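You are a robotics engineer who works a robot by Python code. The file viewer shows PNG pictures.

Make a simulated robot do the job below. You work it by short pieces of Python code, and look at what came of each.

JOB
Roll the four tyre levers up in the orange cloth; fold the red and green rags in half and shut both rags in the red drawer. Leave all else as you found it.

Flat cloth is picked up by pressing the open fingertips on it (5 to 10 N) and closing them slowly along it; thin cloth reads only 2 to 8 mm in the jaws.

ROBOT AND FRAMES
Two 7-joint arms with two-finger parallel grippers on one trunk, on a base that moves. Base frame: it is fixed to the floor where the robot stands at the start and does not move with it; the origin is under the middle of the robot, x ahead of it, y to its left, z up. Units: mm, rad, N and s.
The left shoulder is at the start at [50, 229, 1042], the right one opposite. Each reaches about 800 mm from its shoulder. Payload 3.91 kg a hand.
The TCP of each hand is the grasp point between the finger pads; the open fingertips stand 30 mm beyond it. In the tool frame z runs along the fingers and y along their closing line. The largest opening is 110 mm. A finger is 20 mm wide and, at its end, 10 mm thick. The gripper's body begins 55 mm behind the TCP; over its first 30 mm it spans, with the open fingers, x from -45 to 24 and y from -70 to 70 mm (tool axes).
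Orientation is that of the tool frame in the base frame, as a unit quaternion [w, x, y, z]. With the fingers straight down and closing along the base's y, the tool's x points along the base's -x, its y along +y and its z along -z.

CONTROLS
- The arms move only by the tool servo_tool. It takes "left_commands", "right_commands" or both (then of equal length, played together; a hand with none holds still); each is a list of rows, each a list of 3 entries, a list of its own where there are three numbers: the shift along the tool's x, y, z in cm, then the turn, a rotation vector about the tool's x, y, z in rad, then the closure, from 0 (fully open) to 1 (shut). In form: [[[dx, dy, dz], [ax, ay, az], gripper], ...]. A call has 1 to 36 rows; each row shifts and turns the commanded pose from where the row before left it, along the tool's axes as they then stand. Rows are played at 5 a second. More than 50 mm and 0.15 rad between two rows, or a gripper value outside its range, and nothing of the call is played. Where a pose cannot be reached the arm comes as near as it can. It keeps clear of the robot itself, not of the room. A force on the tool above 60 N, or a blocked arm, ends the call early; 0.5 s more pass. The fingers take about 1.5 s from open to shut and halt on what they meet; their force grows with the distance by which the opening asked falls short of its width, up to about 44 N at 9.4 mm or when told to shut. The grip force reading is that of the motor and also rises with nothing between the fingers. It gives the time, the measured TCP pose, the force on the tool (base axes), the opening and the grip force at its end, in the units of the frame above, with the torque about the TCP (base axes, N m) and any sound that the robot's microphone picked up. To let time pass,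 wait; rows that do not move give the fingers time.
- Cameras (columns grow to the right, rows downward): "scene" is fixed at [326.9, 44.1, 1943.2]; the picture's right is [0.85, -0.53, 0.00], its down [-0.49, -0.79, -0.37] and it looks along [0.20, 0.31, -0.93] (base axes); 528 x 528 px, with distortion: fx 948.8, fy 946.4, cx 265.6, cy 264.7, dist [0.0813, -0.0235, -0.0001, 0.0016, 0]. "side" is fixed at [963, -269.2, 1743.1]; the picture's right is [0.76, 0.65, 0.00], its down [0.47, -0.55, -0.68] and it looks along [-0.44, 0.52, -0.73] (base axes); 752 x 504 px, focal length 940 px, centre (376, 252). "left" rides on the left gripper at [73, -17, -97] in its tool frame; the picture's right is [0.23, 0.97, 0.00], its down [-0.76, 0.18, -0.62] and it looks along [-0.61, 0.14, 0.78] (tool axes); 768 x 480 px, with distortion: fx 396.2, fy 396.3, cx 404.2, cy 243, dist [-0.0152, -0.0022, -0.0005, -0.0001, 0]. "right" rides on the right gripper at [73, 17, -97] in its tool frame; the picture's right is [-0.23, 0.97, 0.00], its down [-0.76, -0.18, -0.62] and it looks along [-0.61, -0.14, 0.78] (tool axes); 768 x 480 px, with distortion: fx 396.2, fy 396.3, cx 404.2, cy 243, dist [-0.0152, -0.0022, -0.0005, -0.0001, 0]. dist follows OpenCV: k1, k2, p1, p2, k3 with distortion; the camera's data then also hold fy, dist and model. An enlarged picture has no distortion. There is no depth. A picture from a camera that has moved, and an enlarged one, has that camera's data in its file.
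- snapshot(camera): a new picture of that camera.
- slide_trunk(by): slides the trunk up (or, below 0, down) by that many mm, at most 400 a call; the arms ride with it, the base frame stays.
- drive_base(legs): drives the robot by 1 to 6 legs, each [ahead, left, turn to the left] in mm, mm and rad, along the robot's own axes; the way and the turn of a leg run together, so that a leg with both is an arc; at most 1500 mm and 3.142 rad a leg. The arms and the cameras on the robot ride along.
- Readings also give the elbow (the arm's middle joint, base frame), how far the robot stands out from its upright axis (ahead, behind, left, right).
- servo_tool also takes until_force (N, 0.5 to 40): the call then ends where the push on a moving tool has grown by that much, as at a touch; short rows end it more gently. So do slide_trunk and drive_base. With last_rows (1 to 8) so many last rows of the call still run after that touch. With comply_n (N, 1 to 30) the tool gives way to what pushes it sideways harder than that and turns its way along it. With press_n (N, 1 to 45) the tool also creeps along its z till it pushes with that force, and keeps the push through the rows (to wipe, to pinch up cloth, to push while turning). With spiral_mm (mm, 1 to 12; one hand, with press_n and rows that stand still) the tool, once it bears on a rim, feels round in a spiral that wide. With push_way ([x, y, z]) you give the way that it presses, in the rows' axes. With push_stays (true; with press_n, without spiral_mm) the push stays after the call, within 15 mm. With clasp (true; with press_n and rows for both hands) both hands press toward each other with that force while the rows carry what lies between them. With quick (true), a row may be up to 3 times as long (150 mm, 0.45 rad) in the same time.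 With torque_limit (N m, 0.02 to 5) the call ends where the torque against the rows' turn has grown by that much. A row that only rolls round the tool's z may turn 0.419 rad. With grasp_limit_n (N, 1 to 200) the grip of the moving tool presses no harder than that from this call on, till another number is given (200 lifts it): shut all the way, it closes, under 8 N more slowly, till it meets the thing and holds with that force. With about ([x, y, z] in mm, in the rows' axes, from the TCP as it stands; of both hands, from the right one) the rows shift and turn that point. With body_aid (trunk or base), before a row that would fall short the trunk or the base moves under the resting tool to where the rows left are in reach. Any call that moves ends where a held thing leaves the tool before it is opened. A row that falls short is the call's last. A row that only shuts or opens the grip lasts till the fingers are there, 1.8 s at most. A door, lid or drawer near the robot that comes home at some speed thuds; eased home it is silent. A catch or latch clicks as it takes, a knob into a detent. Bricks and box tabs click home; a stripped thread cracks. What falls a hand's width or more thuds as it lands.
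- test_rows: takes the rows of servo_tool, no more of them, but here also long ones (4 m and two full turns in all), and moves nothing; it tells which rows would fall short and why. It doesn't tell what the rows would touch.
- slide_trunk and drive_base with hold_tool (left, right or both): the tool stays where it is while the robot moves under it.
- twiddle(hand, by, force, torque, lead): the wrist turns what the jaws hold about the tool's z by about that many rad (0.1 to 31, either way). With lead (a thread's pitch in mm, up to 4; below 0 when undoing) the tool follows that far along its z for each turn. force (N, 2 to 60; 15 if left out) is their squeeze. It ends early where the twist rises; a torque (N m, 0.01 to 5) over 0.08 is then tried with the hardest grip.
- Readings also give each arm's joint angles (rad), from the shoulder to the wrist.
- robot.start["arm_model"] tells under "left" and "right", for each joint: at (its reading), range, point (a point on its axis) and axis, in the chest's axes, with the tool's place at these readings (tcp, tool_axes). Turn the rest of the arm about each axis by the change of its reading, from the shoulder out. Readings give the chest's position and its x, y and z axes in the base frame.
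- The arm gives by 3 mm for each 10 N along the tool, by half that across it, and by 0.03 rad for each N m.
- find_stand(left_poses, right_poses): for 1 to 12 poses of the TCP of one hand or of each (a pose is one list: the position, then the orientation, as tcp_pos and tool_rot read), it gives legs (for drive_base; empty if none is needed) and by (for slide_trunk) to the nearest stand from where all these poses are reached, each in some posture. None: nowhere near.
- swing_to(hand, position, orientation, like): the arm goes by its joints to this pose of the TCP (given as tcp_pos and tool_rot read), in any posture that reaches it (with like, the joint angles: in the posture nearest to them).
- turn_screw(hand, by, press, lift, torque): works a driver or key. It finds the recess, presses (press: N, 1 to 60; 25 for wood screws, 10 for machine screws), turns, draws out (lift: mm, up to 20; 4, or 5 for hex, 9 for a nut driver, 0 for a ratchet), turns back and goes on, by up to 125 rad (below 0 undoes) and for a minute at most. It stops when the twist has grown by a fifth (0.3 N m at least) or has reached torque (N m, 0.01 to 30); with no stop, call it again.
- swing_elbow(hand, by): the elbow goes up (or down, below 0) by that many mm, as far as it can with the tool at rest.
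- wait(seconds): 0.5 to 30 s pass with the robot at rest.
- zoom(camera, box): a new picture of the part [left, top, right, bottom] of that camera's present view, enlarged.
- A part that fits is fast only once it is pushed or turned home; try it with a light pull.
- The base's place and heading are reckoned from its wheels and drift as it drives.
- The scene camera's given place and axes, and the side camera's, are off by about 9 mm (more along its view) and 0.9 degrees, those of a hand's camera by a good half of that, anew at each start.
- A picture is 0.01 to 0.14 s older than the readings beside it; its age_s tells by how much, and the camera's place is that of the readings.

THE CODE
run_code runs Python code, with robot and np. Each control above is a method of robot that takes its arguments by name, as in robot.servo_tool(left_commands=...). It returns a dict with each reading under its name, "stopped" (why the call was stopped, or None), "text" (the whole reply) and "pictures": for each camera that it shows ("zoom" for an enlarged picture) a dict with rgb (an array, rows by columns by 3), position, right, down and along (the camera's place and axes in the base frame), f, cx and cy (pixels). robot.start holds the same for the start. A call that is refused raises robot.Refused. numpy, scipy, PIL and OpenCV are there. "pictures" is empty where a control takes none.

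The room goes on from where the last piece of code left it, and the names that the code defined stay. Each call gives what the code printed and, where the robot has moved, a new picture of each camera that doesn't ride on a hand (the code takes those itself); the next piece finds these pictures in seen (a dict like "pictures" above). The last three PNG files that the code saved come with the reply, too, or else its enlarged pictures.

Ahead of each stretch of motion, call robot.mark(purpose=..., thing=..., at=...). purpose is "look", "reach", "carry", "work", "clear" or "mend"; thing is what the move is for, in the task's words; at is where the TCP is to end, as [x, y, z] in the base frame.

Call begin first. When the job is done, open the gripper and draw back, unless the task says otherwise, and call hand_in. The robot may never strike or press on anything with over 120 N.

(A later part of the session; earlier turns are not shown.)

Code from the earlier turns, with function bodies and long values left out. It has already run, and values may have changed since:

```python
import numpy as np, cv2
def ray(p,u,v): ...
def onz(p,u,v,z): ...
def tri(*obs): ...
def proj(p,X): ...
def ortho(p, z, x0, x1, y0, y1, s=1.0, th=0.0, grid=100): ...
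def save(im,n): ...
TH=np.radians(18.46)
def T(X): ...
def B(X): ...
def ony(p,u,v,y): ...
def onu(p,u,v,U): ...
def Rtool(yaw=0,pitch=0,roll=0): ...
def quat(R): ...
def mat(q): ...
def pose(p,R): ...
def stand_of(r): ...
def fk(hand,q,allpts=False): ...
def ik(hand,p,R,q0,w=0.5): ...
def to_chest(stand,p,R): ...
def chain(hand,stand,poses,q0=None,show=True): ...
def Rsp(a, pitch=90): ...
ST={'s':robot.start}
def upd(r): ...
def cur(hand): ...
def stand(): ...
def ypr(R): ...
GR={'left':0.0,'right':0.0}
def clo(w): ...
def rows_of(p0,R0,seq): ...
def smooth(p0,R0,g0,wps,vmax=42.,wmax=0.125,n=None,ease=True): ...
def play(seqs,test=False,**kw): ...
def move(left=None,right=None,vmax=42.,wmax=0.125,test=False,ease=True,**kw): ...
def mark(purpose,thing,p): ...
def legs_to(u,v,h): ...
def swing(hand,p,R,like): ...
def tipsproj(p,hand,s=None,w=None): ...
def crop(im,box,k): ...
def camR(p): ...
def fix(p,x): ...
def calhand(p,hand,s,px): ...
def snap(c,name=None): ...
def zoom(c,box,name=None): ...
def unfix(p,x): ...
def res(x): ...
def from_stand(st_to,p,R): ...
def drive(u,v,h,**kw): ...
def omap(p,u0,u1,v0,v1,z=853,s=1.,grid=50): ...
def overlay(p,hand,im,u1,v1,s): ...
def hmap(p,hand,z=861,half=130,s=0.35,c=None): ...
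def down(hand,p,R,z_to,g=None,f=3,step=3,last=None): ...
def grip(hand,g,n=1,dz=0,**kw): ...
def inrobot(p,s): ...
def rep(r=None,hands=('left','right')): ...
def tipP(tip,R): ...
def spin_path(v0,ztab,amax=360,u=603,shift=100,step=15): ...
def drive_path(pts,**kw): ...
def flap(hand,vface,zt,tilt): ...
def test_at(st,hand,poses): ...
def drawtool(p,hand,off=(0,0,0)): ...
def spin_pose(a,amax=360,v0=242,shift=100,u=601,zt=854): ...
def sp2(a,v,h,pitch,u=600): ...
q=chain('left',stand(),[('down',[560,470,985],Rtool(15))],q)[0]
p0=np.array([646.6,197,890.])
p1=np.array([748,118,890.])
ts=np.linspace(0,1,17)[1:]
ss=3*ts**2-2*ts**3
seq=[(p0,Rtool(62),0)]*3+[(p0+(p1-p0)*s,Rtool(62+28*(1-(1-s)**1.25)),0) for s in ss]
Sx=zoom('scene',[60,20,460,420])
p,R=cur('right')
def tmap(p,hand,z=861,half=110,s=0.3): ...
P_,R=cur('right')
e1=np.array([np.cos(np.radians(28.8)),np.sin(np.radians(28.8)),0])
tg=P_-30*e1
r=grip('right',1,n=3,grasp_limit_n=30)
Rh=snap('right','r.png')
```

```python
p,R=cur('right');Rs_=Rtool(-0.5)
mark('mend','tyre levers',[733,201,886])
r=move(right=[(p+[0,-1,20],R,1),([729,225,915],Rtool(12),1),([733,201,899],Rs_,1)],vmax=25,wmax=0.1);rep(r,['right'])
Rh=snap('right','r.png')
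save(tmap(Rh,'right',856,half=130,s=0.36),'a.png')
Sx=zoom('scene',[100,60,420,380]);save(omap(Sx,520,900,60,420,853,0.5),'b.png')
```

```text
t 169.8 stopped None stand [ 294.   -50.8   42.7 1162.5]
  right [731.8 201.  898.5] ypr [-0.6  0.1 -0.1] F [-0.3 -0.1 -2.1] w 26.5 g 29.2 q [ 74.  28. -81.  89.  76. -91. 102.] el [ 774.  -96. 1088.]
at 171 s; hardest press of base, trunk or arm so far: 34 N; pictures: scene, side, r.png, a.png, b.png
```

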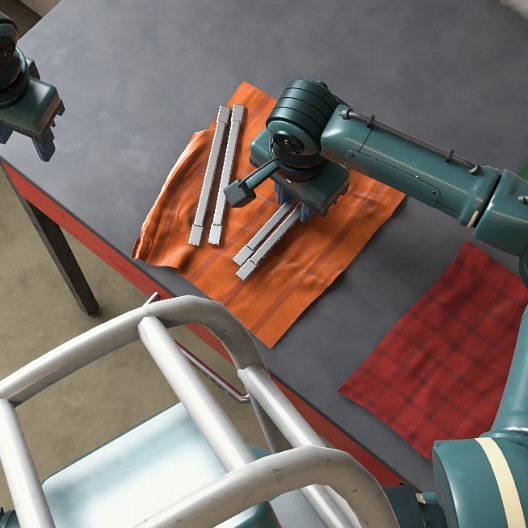

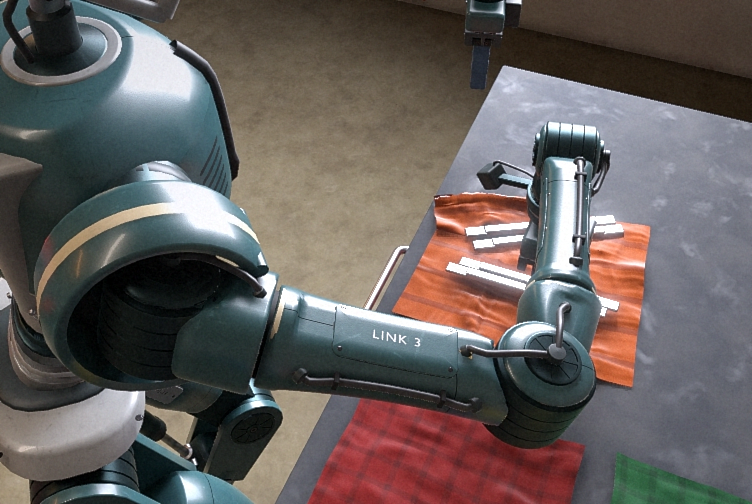

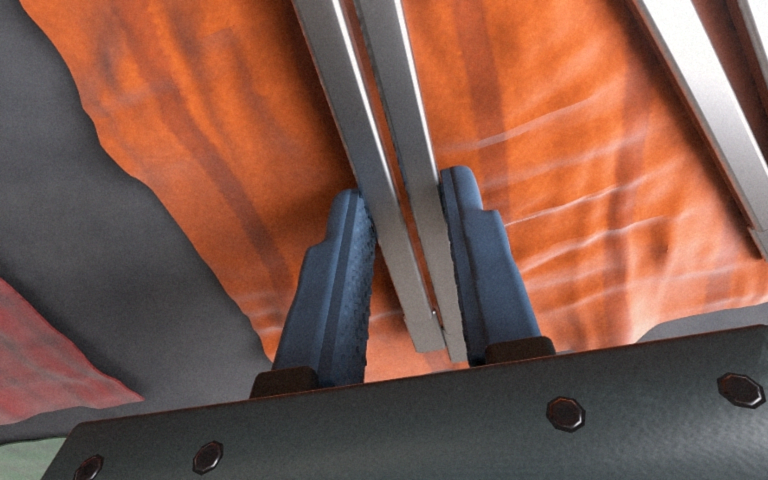

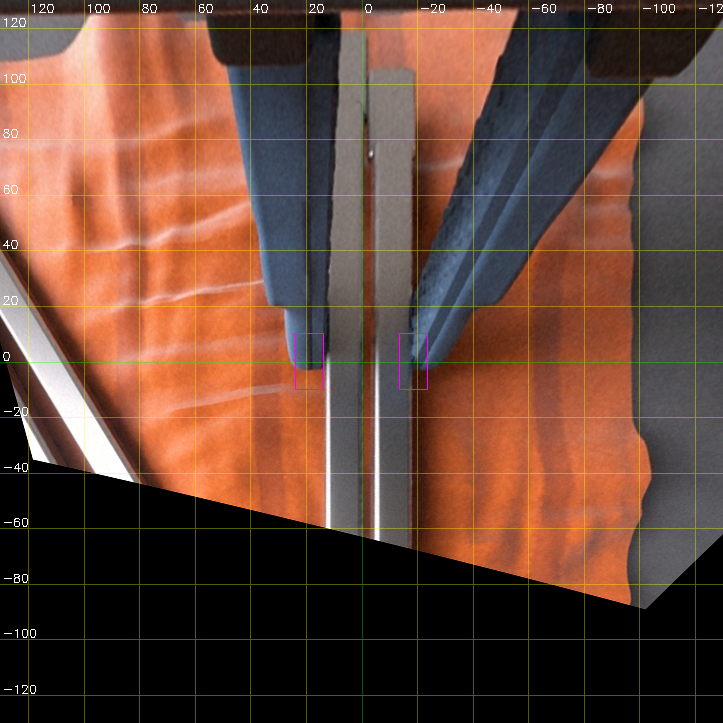

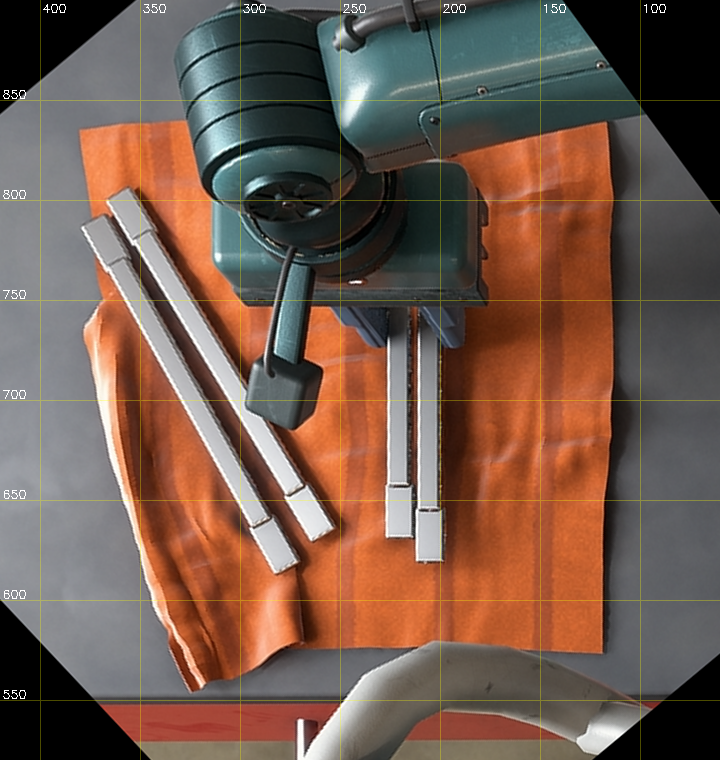

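```python
r=down('right',[732,197],Rs_,882,step=2.5,f=3.5);rep(r,['right'])
pS,RS=cur('right')
r=grip('right',clo(38))
mark('mend','tyre levers',[716,303,887])
r=move(right=[(pS+[0,0,22],RS,clo(38)),([724,250,922],Rtool(15),clo(40)),([716,302,908],Rtool(29.5),clo(40))],vmax=30);rep(r,['right'])
Rh=snap('right','r.png')
save(tmap(Rh,'right',864),'a.png')
```

```text
t 175.4 stopped stopped in row 7 (right hand): the force on the tool changed by as much as was asked; the commanded pose now lies on the row's line, as far along as the tool got stand [ 293.9  -51.    42.7 1162.4]
  right [733.2 197.8 886.9] ypr [-0.6 -0.2  0.1] F [-0.3 -0.6  0.6] w 26.5 g 28.7 q [ 74.  29. -82.  89.  76. -89. 102.] el [ 774. -100. 1086.]
t 178.3 stopped None stand [ 294.   -51.    42.7 1162.5]
  right [715.  301.5 908.1] ypr [29.8  0.  -0.3] F [-0.2  0.2  0.6] w 38.4 g 0.2 q [ 78.   8. -83.  62.  77. -90.  66.] el [ 726.    1. 1103.]
at 178 s; hardest press of base, trunk or arm so far: 34 N; pictures: scene, side, r.png, a.png
```

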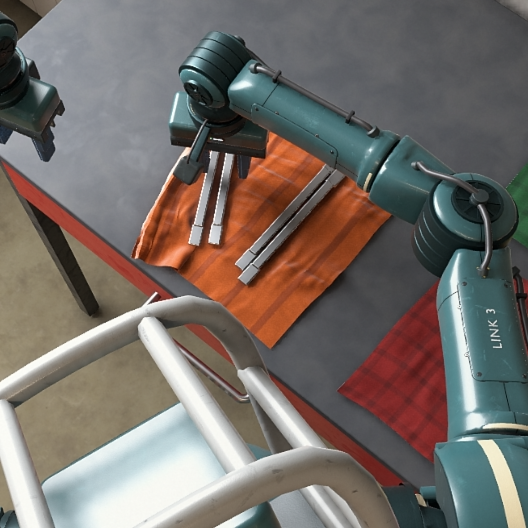

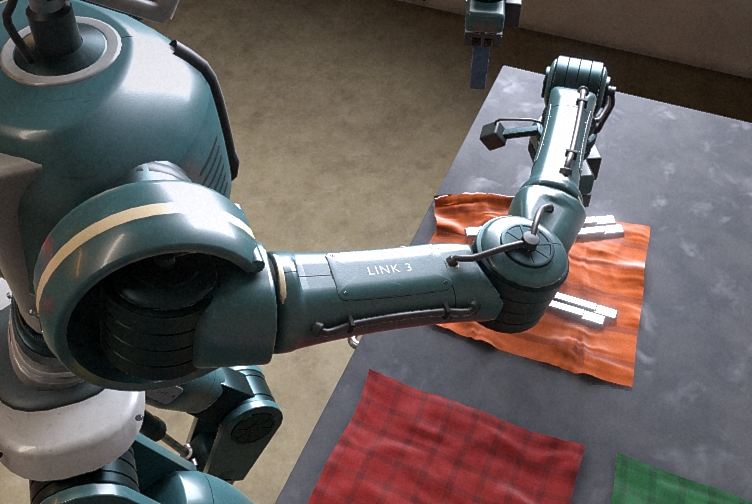

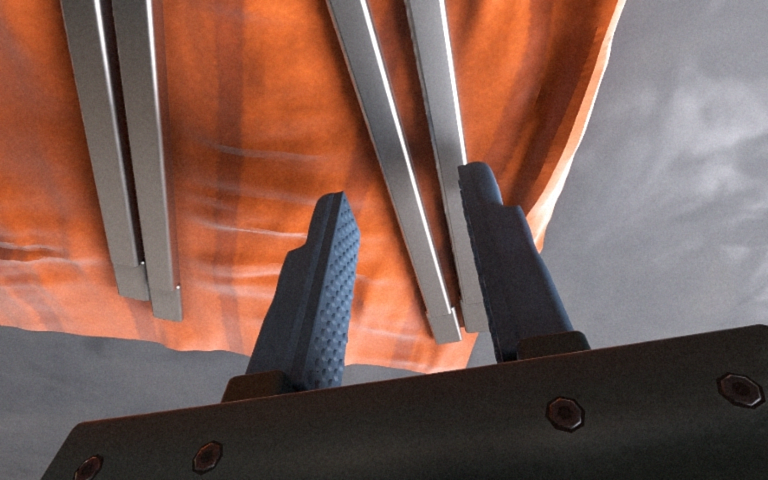

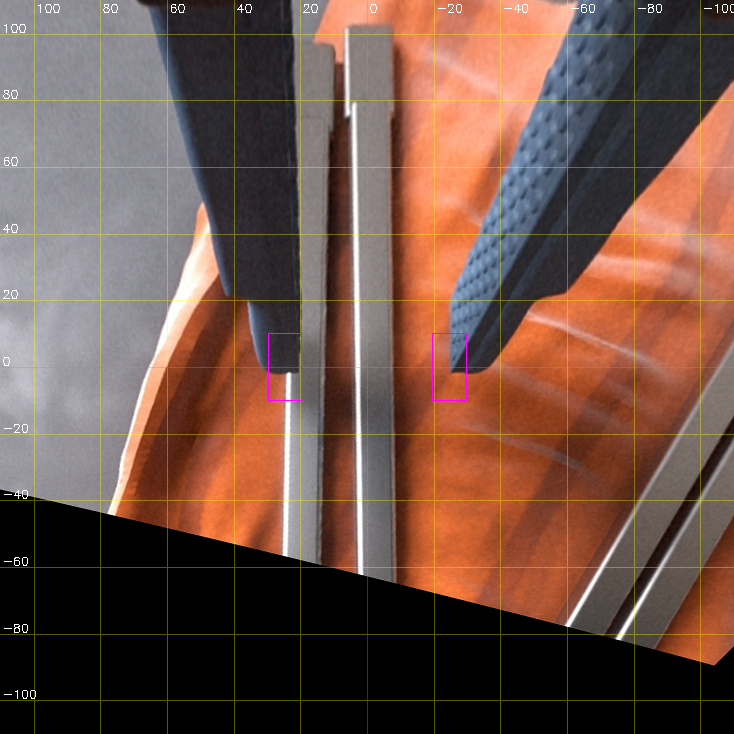

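```python
P_,R=cur('right');a=np.radians(29.6);e1=np.array([np.cos(a),np.sin(a),0]);e2=np.array([-np.sin(a),np.cos(a),0])
tg=P_+1.5*e1+8.5*e2
r=down('right',tg,Rtool(29.6),888.3,step=3,f=2.5);rep(r,['right'])
assert cur('right')[0][2]<891
p,R=cur('right')
r=play({'right':[(p,R,1)]},grasp_limit_n=30);rep(r,['right'])
if ST['s']['right_gripper_force']<20: r=grip('right',1);rep(r,['right'])
assert 23<ST['s']['right_width']<29
p,R=cur('right')
tS=pS+[-12,0,0]
mark('mend','tyre levers',tS+[0,0,10])
r=move(right=[(p+[0,-2,26],R,1),([718,240,925],Rtool(12),1),(tS+[0,0,22],RS,1)],vmax=25,wmax=0.1);rep(r,['right'])
Rh=snap('right','r.png')
za_=zoom('scene',[215,130,385,300],'a.png');zb_=zoom('side',[430,220,650,360],'b.png')
```

```text
t 180.1 stopped None stand [ 293.9  -50.9   42.7 1162.5]
  right [712.1 310.1 888. ] ypr [29.7  0.  -0.3] F [-0.1  0.   0.4] w 38.4 g 0.2 q [ 77.   6. -83.  58.  76. -88.  65.] el [ 717.   10. 1094.]
t 185.3 stopped None stand [ 293.9  -51.    42.7 1162.5]
  right [712.5 309.7 887.8] ypr [29.2  0.1 -0.2] F [ 0.  -0.2  0.8] w 26.5 g 28.5 q [ 77.   6. -83.  58.  76. -88.  65.] el [ 717.   10. 1094.]
t 187.9 stopped None stand [ 293.9  -50.7   42.7 1161.7]
  right [721.2 198.1 907.5] ypr [-0.5 -0.5  0.1] F [-0.6 -0.2 -2.3] w 26.5 g 28.6 q [ 75.  29. -81.  91.  77. -92. 104.] el [ 776.  -99. 1092.]
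at 190 s; hardest press of base, trunk or arm so far: 34 N; pictures: scene, side, r.png, a.png, b.png
```

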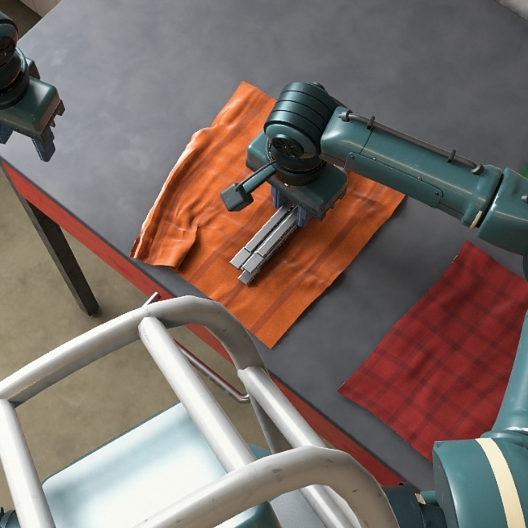

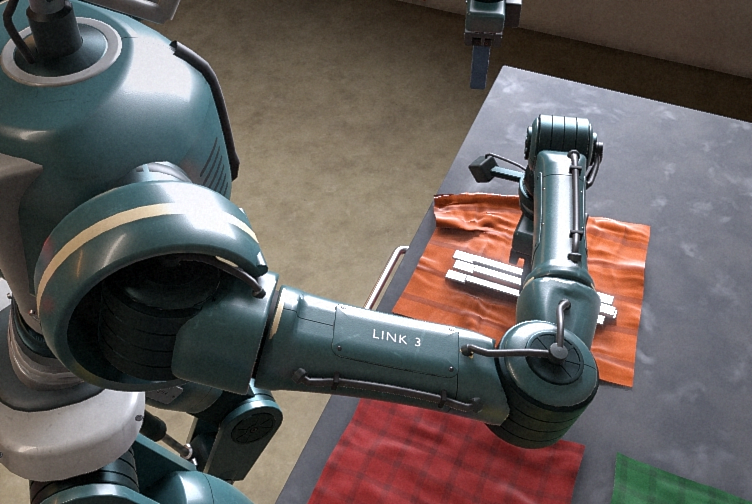

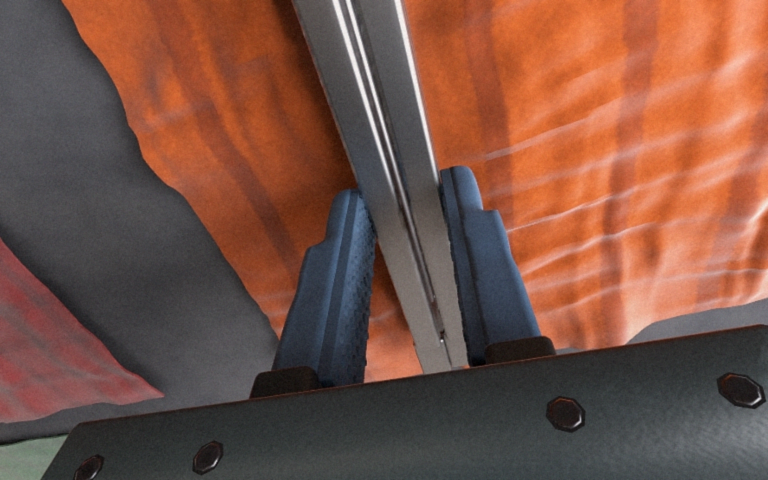

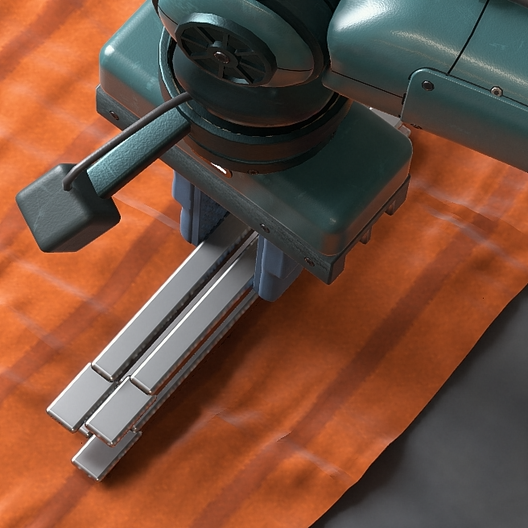

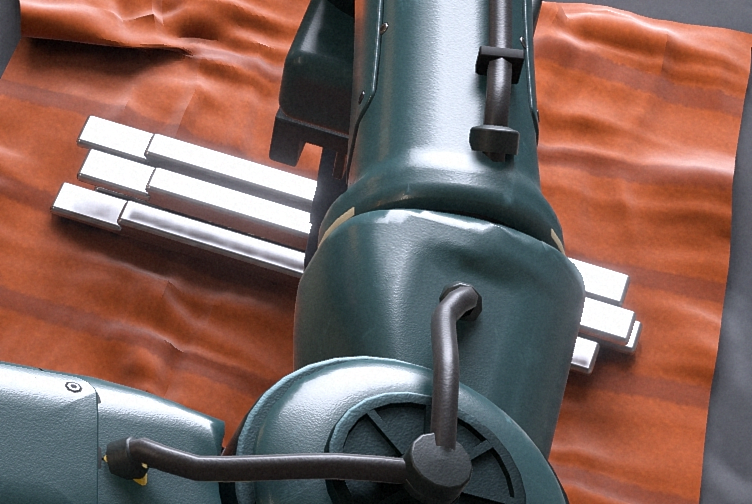

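```python
r=down('right',tS,RS,892,step=2,f=3.5);rep(r,['right'])
p,R=cur('right')
r=grip('right',clo(38),grasp_limit_n=200)
mark('clear','tyre levers',[808,45,935])
r=move(right=[(p+[0,0,24],R,clo(38)),([760,140,940],Rtool(0),clo(30)),([808,50,935],Rtool(0),clo(24))],left=[([590,250,970],Rtool(5),clo(30)),([600,150,955],Rtool(0),clo(24))]);rep(r)
mark('reach','orange cloth',[808,122,935])
r=drive(292,22,42.7);rep(r)
Sx=zoom('scene',[100,60,420,380]);save(omap(Sx,520,900,60,420,853,0.5),'b.png')
Lh=snap('left');Rh=snap('right')
save(np.hstack([hmap(Lh,'left',853,140,0.45),hmap(Rh,'right',856,140,0.45)]),'a.png')
```

```text
t 194.2 stopped stopped in row 8 (right hand): the force on the tool changed by as much as was asked; the commanded pose now lies on the row's line, as far along as the tool got stand [ 293.7  -50.9   42.7 1161.7]
  right [721.5 197.7 895.1] ypr [-0.4  0.1  0.5] F [-0.1 -0.5  1.6] w 26.5 g 28.9 q [ 74.  29. -81.  91.  76. -90. 104.] el [ 774. -100. 1086.]
t 197.7 stopped None stand [ 293.8  -50.7   42.7 1162.6]
  left [599.8 149.6 955.1] ypr [-0.  -0.1  0.4] F [-0.3  0.7 -0.4] w 24.4 g 0.1 q [ 80.   6. -83. 100.  81. -98.  50.] el [ 395.  366. 1109.]
  right [808.3  50.  935.2] ypr [ 0.2 -0.1 -0.3] F [-0.2 -0.2  0.5] w 25.1 g 0.1 q [ 74.  57. -76. 105.  82. -93.  89.] el [ 786. -249. 1116.]
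t 199.1 stopped None stand [ 293.4   19.3   42.6 1162.6]
  left [600.2 220.7 954.9] ypr [-0.   0.   0.1] F [-0.3  0.5 -0.7] w 24.4 g 0.0 q [ 80.   6. -83. 100.  81. -98.  50.] el [ 395.  437. 1109.]
  right [808.2 120.4 935. ] ypr [ 0.1 -0.1 -0.3] F [-0.1 -0.2  0.7] w 25.1 g 0.0 q [ 74.  57. -76. 105.  82. -93.  89.] el [ 786. -179. 1116.]
at 199 s; hardest press of base, trunk or arm so far: 34 N; pictures: scene, side, b.png, a.png
```

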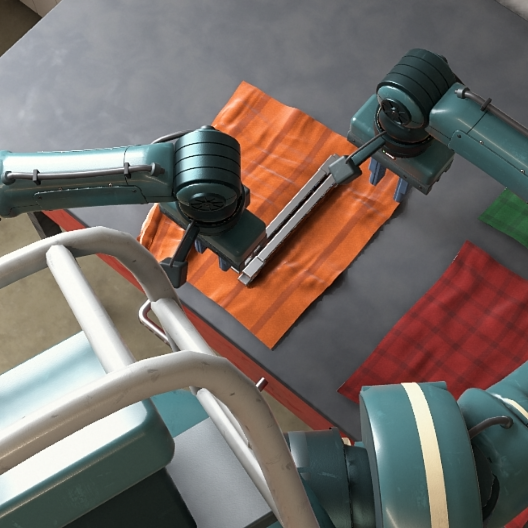

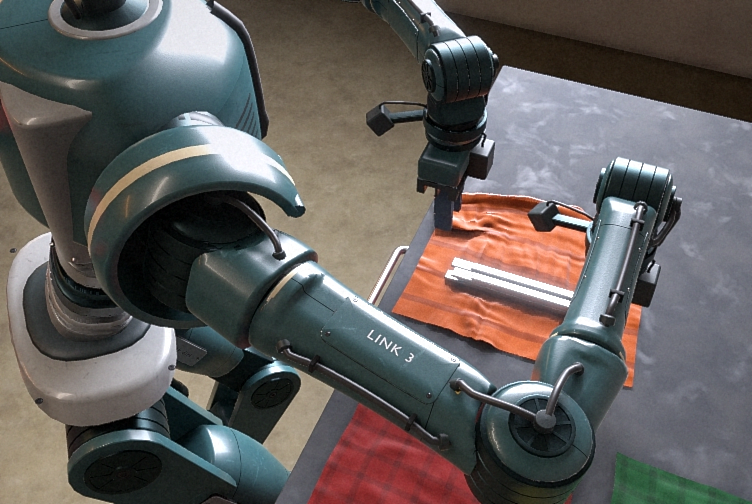

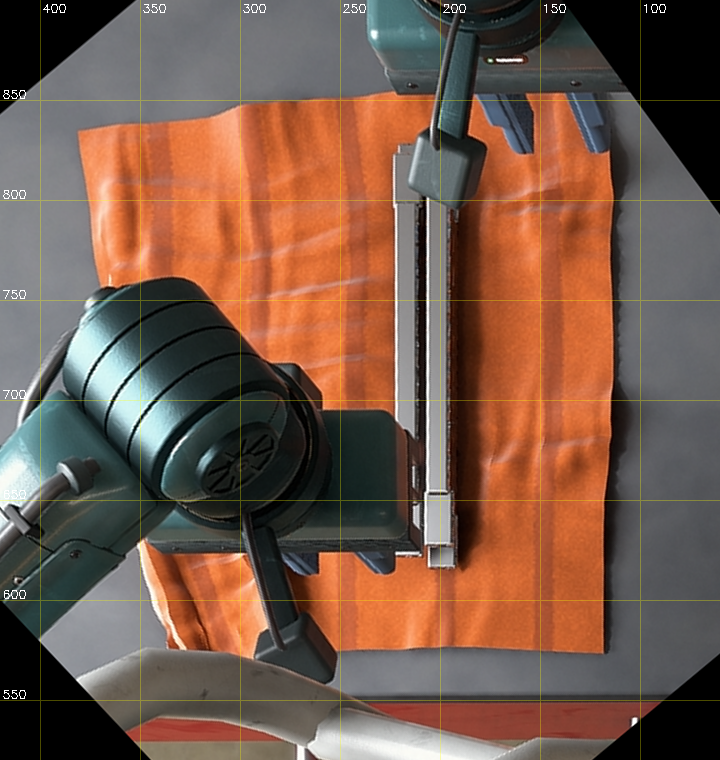

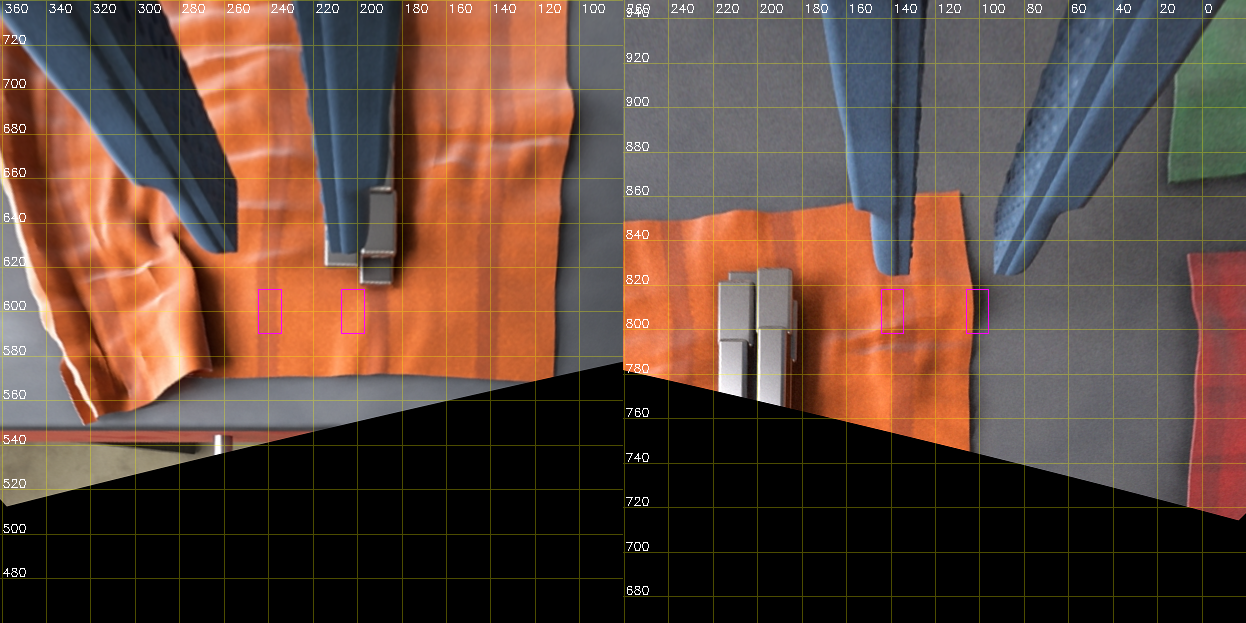

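```python
pl=np.array([620,129.3,886.]);pr=np.array([810,123,890.]);Rv=Rtool(-1.0)
mark('reach','orange cloth',pl)
r=move(left=[([616,140,925],Rv,clo(24)),(pl+[0,0,10],Rv,clo(24)),(pl,Rv,clo(24))],right=[(pr+[0,0,12],Rv,clo(24)),(pr,Rv,clo(24))],vmax=25);rep(r)
mark('work','orange cloth',pl+[0,8,-4])
g0=GR['left']
prof=[(0,g0)]*4+[(2,clo(19)),(4,clo(14)),(6,clo(9)),(8,clo(4)),(9,1),(9,1)]
r=play({'left':[(pl+[0,d,0],Rv,g) for d,g in prof],'right':[(pr+[0,d,0],Rv,g) for d,g in prof]},press_n=7,grasp_limit_n=200);rep(r)
Lg=snap('left','l.png');Rg_=snap('right','r.png')
```

```text
t 201.1 stopped None stand [ 293.4   19.4   42.6 1162.6]
  left [620.6 129.4 885.8] ypr [-1.   0.1 -0.1] F [-0.1  0.8  0. ] w 24.4 g 0.0 q [ 73.  -9. -91.  89.  73. -92.  55.] el [ 436.  367. 1072.]
  right [810.  122.5 889.8] ypr [-1.1  0.1  0.3] F [-0.1  0.   0.8] w 25.1 g 0.0 q [ 69.  56. -78. 103.  78. -87.  90.] el [ 783. -177. 1099.]
t 208.1 stopped None stand [ 292.8   19.2   42.6 1162.3]
  left [619.6 136.8 881.1] ypr [-1.2 -0.   0. ] F [-0.7 -1.5  8.9] w 1.7 g 44.3 q [ 72.  -8. -91.  89.  72. -91.  54.] el [ 432.  371. 1070.]
  right [809.8 131.9 885.2] ypr [-1.1 -0.  -0.1] F [ 0.1 -0.7  5.8] w 2.2 g 5.6 q [ 69.  54. -78. 101.  77. -87.  90.] el [ 783. -167. 1095.]
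at 208 s; hardest press of base, trunk or arm so far: 34 N; pictures: scene, side, l.png, r.png
```

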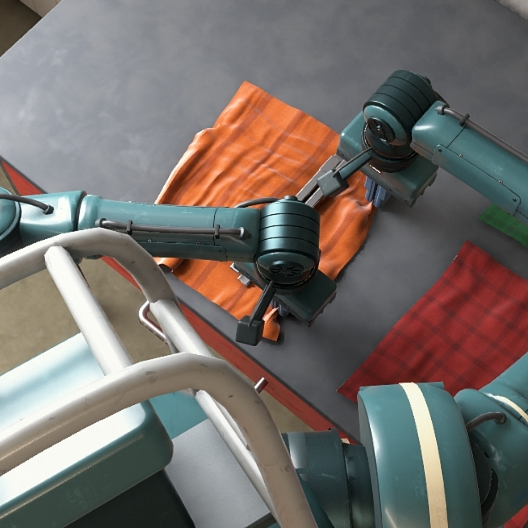

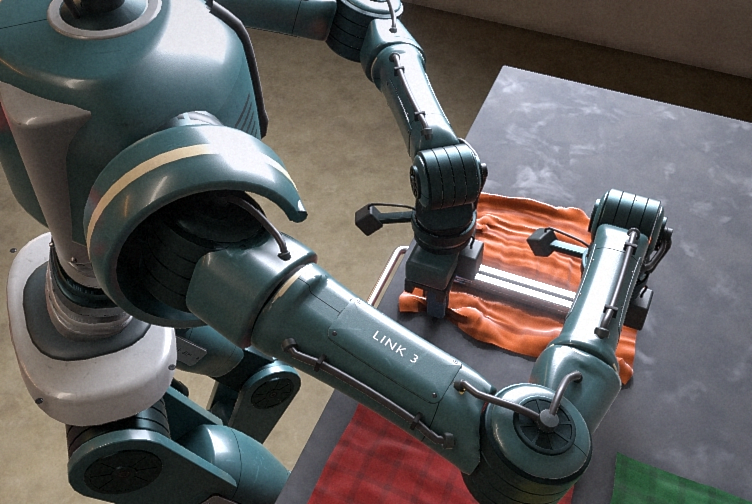

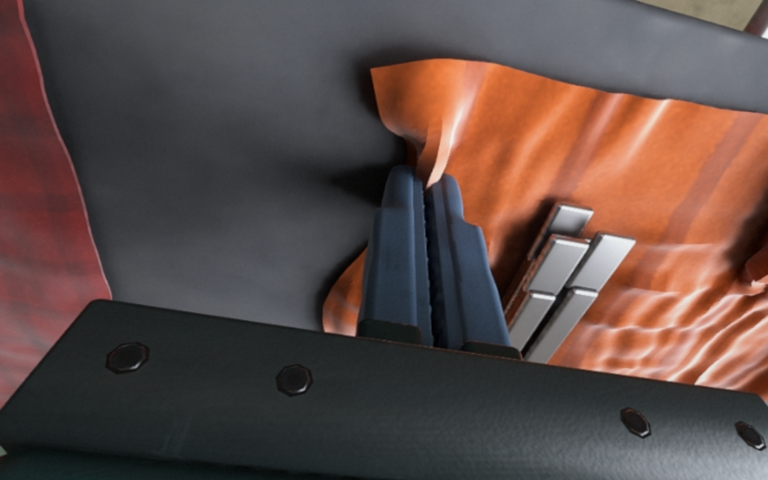

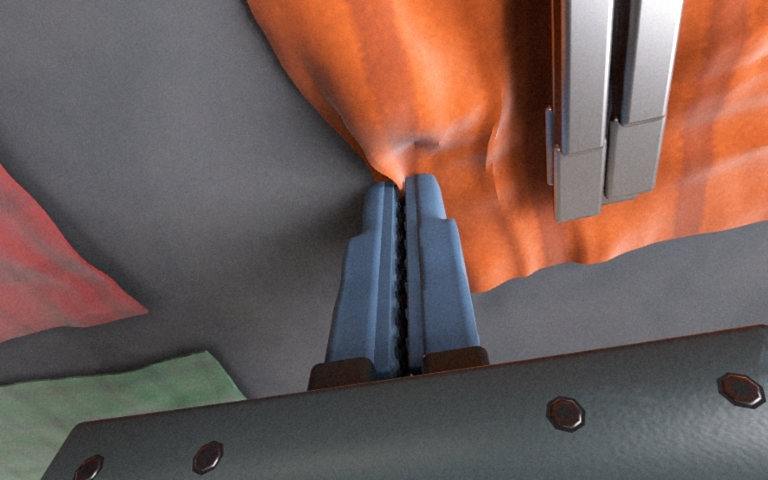

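```python
def flap2(hand,vface,zt,tilt):
    p,R=cur(hand);u=p[0];pts=[]
    rel=[(47,9),(39,25),(25,38),(6,45),(-11,43),(-22,36),(-29,29)]
    for i,(dv,dz) in enumerate(rel):
        Ri=Rtool(-1.0,0,-tilt*(i/(len(rel)-1))**1.1);pts.append((tipP([u,vface-dv,zt+dz],Ri),Ri,1))
    return pts
wl=flap2('left',184.5,852,38);wr=flap2('right',182.5,856,36)
r=move(left=wl,right=wr,vmax=12,wmax=0.07,test=True)
assert 'every row' in r['text']
mark('work','orange cloth',wl[-1][0])
r=move(left=wl,right=wr,vmax=12,wmax=0.07);rep(r)
Lg=snap('left','l.png');Rg_=snap('right','r.png')
```

```text
every row is in reach
t 211.4 stopped None stand [ 293.4   19.5   42.6 1162.5]
  left [619.4 233.5 900.9] ypr [ -0.6  -0.2 -37.9] F [0.4 0.3 0. ] w 1.8 g 44.0 q [ 61.  14. -71.  85.  96. -84.  22.] el [ 337.  445. 1019.]
  right [809.6 229.8 905.6] ypr [ -0.9  -0.2 -36.3] F [0.4 0.1 0.6] w 2.2 g 5.5 q [  85.   12. -103.   49.   90. -112.   80.] el [ 740.   59. 1130.]
at 213 s; hardest press of base, trunk or arm so far: 34 N; pictures: scene, side, l.png, r.png
```

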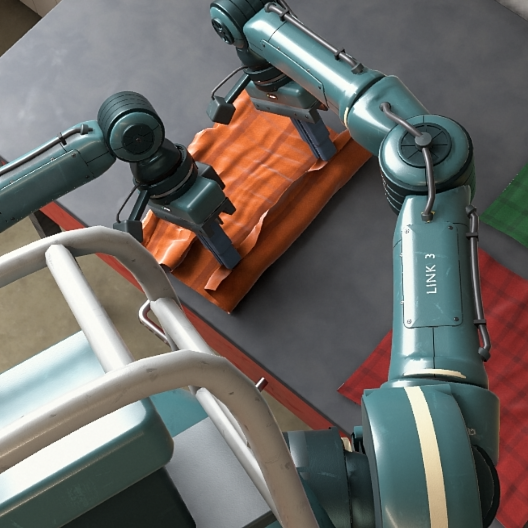

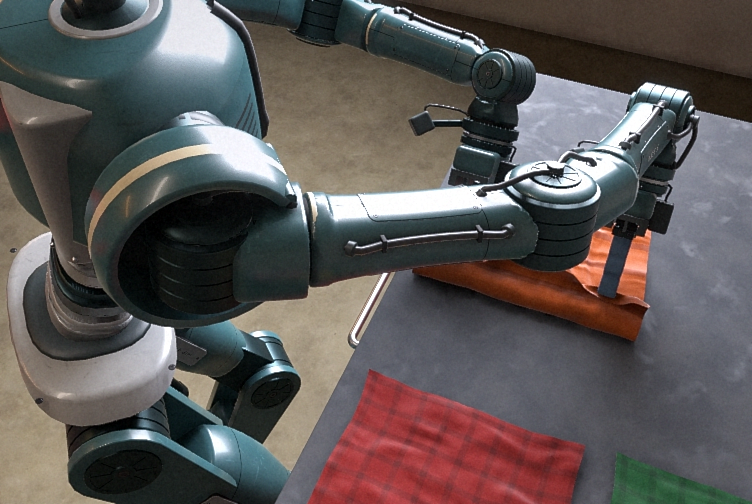

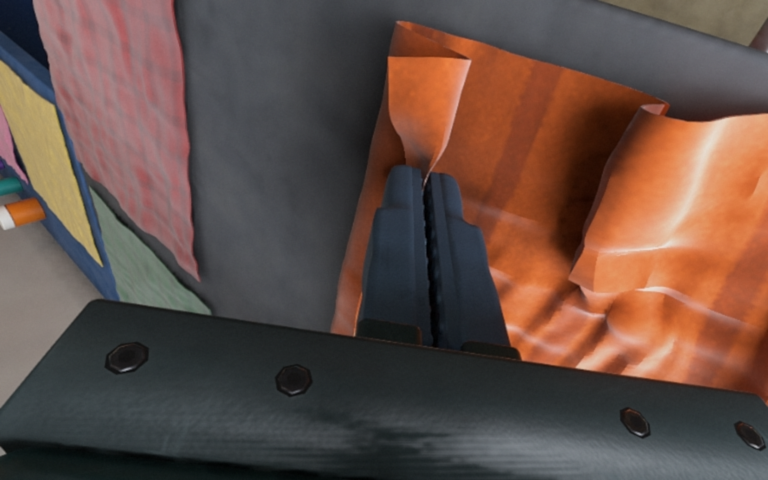

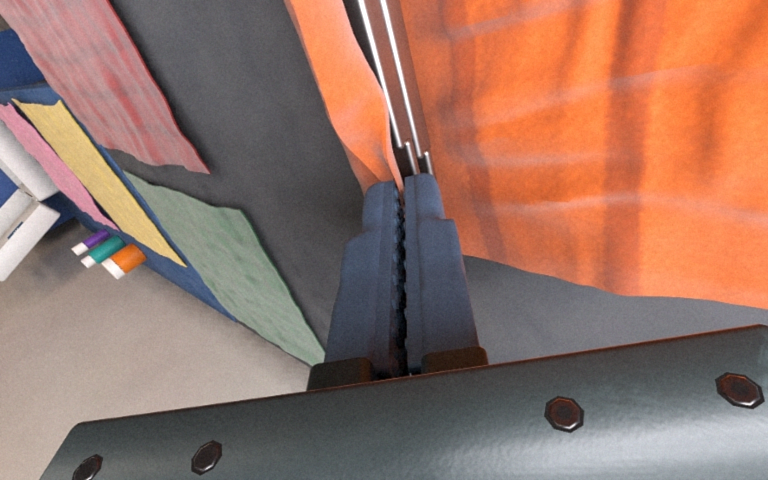

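```python
Sx=zoom('scene',[100,60,420,380]);save(omap(Sx,520,900,60,420,862,0.5),'a.png')
Dx=zoom('side',[400,200,670,370],'b.png')
```

```text
at 216 s; hardest press of base, trunk or arm so far: 34 N; pictures: a.png, b.png
```

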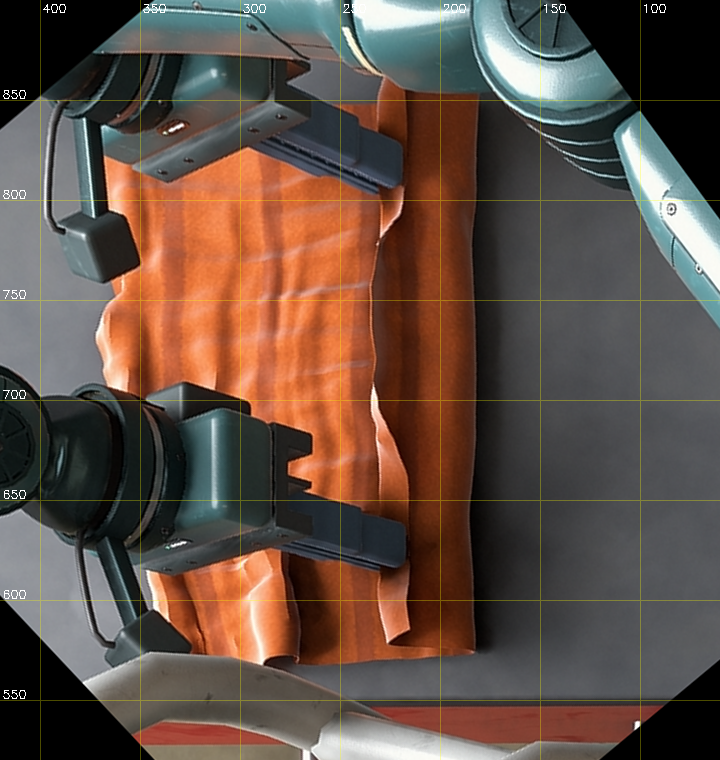

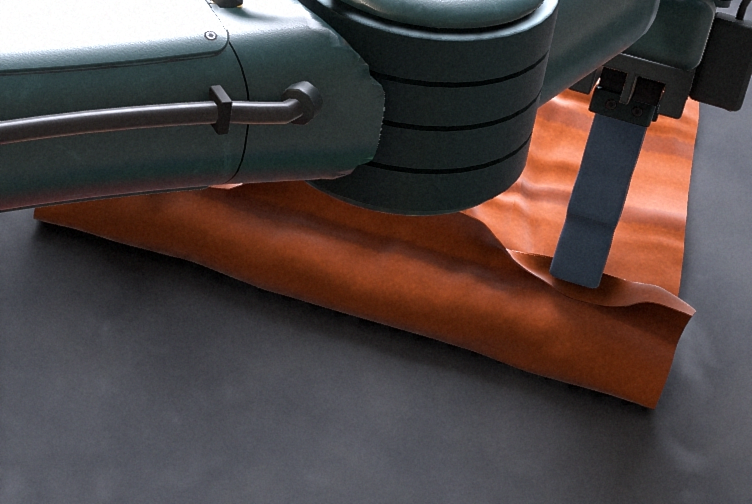

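```python
(pl,Rl),(pr,Rr_)=cur('left'),cur('right')
mark('work','orange cloth',pl+[0,10,-4])
r=move(left=[(pl+[0,10,-4],Rl,1)],right=[(pr+[0,10,-4],Rr_,1)],vmax=8);rep(r)
(pl,Rl),(pr,Rr_)=cur('left'),cur('right')
mark('clear','orange cloth',[612,318,915])
r=play({'left':[(pl,Rl,clo(12))],'right':[(pr,Rr_,clo(12))]})
r=move(left=[(pl+[0,16,3],Rl,clo(12)),(pl+[-2,40,16],Rtool(-1,0,-22),clo(20)),([612,318,918],Rtool(6),clo(30))],
       right=[(pr+[0,16,3],Rr_,clo(12)),(pr+[-3,45,14],Rtool(-1,0,-20),clo(20)),([800,345,915],Rtool(4),clo(28))],vmax=22,wmax=0.1);rep(r)
Sx=zoom('scene',[100,60,420,380]);save(omap(Sx,520,900,60,420,860,0.5),'b.png')
Lh=snap('left','l.png');Rh=snap('right')
save(np.hstack([hmap(Lh,'left',856,120,0.4),hmap(Rh,'right',857,120,0.4)]),'a.png')
```

```text
t 217.7 stopped None stand [ 293.3   19.4   42.6 1163.5]
  left [619.8 243.3 897.2] ypr [ -0.6  -0.2 -37.9] F [0.5 0.  0. ] w 1.8 g 43.9 q [ 61.  14. -71.  84.  96. -84.  20.] el [ 335.  447. 1020.]
  right [809.7 239.5 901.9] ypr [ -0.8  -0.1 -36.2] F [-0.2 -0.3  1.1] w 2.2 g 5.6 q [  85.    8. -106.   44.   92. -110.   78.] el [ 730.   73. 1131.]
t 221.0 stopped None stand [ 293.3   19.4   42.6 1161.6]
  left [612.3 318.2 918.2] ypr [ 6.   0.1 -0.1] F [ 0.1  0.5 -0.3] w 31.2 g 0.0 q [ 76.  15. -82.  93.  76. -94.  40.] el [ 351.  468. 1090.]
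  right [800.  345.9 915.3] ypr [3.9 0.1 0.1] F [ 0.4 -0.   0.5] w 26.3 g 0.0 q [ 87.  13. -96.  54.  92. -82.  80.] el [ 746.   53. 1144.]
at 221 s; hardest press of base, trunk or arm so far: 34 N; pictures: scene, side, b.png, l.png, a.png
```

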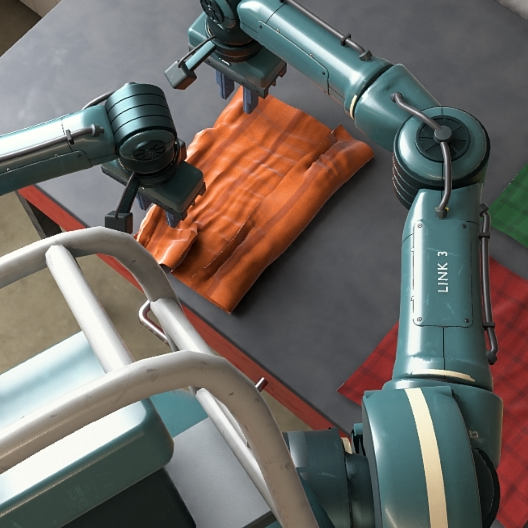

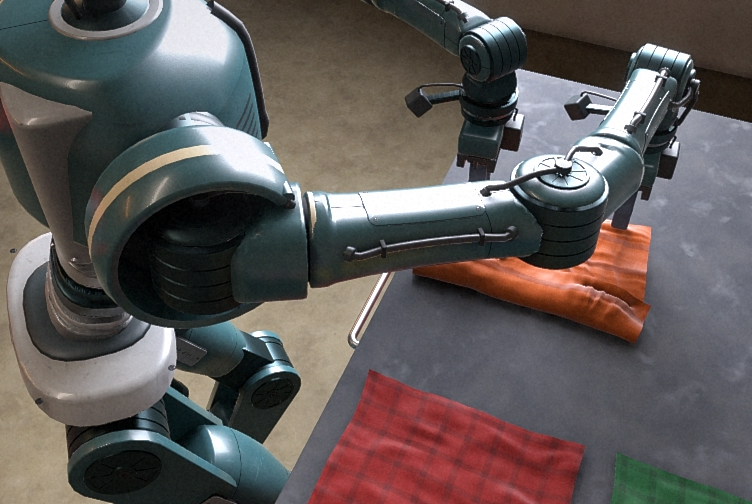

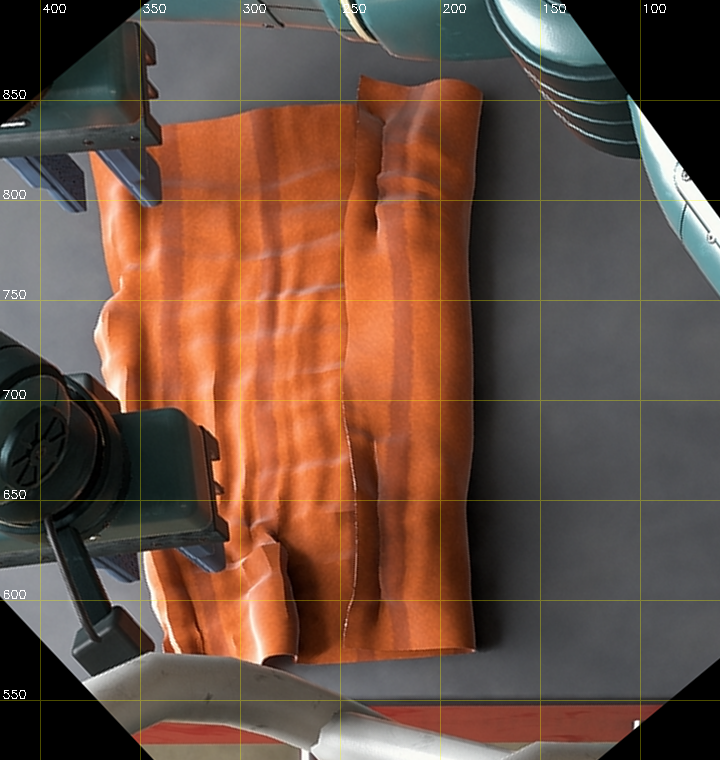

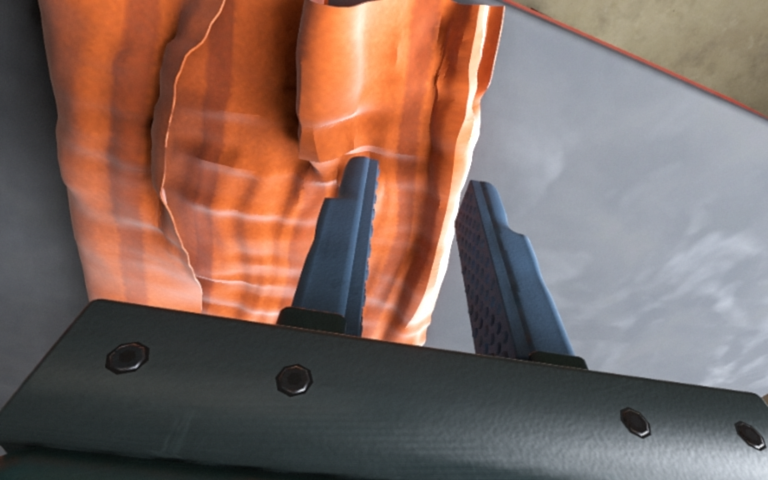

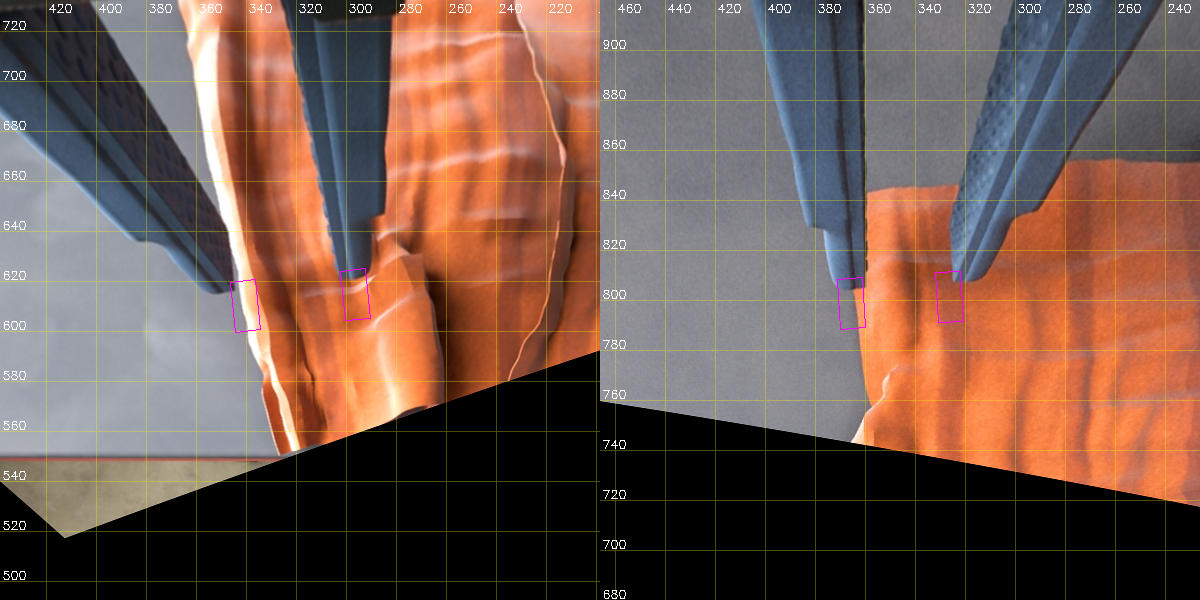

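```python
pl=np.array([614,333.5,887.]);pr=np.array([802,345,891.]);Rl=Rtool(9);Rr_=Rtool(3)
mark('reach','orange cloth',pl)
r=move(left=[(pl+[0,0,16],Rl,clo(25)),(pl,Rl,clo(25))],right=[(pr+[0,0,10],Rr_,clo(25)),(pr,Rr_,clo(25))],vmax=18);rep(r)
mark('work','orange cloth',pl+[0,0,-5])
g0=GR['left']
prof=[(0,g0)]*4+[(-1,clo(19)),(-2,clo(13)),(-3,clo(7)),(-4,1),(-4,1)]
r=play({'left':[(pl,Rl,g) for d,g in prof],'right':[(pr+[0,d,0],Rr_,g) for d,g in prof]},press_n=7,grasp_limit_n=200);rep(r)
Lg=snap('left','l.png');Rg_=snap('right','r.png')
```

```text
t 222.5 stopped None stand [ 293.6   19.5   42.6 1162.8]
  left [613.5 333.4 886.8] ypr [ 8.5 -0.1 -0.2] F [0.  0.7 0.1] w 26.2 g 0.0 q [ 73.  16. -84.  90.  74. -91.  39.] el [ 344.  468. 1076.]
  right [802.7 344.  890.1] ypr [3.2 0.1 0.1] F [ 0.2 -0.1  0.5] w 26.3 g 0.0 q [ 85.  13. -98.  53.  92. -80.  79.] el [ 744.   53. 1134.]
t 224.4 stopped None stand [ 293.    18.9   42.6 1162.8]
  left [614.9 332.4 881.8] ypr [ 9.2  0.4 -0.1] F [ 0.4 -0.1  7.5] w 2.2 g 39.4 q [ 72.  16. -84.  89.  73. -91.  39.] el [ 345.  467. 1073.]
  right [801.1 341.8 887.3] ypr [ 2.9  0.2 -0. ] F [1.5 0.9 7.5] w 2.1 g 26.7 q [ 85.  13. -98.  53.  91. -79.  80.] el [ 744.   53. 1132.]
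at 224 s; hardest press of base, trunk or arm so far: 34 N; pictures: scene, side, l.png, r.png
```

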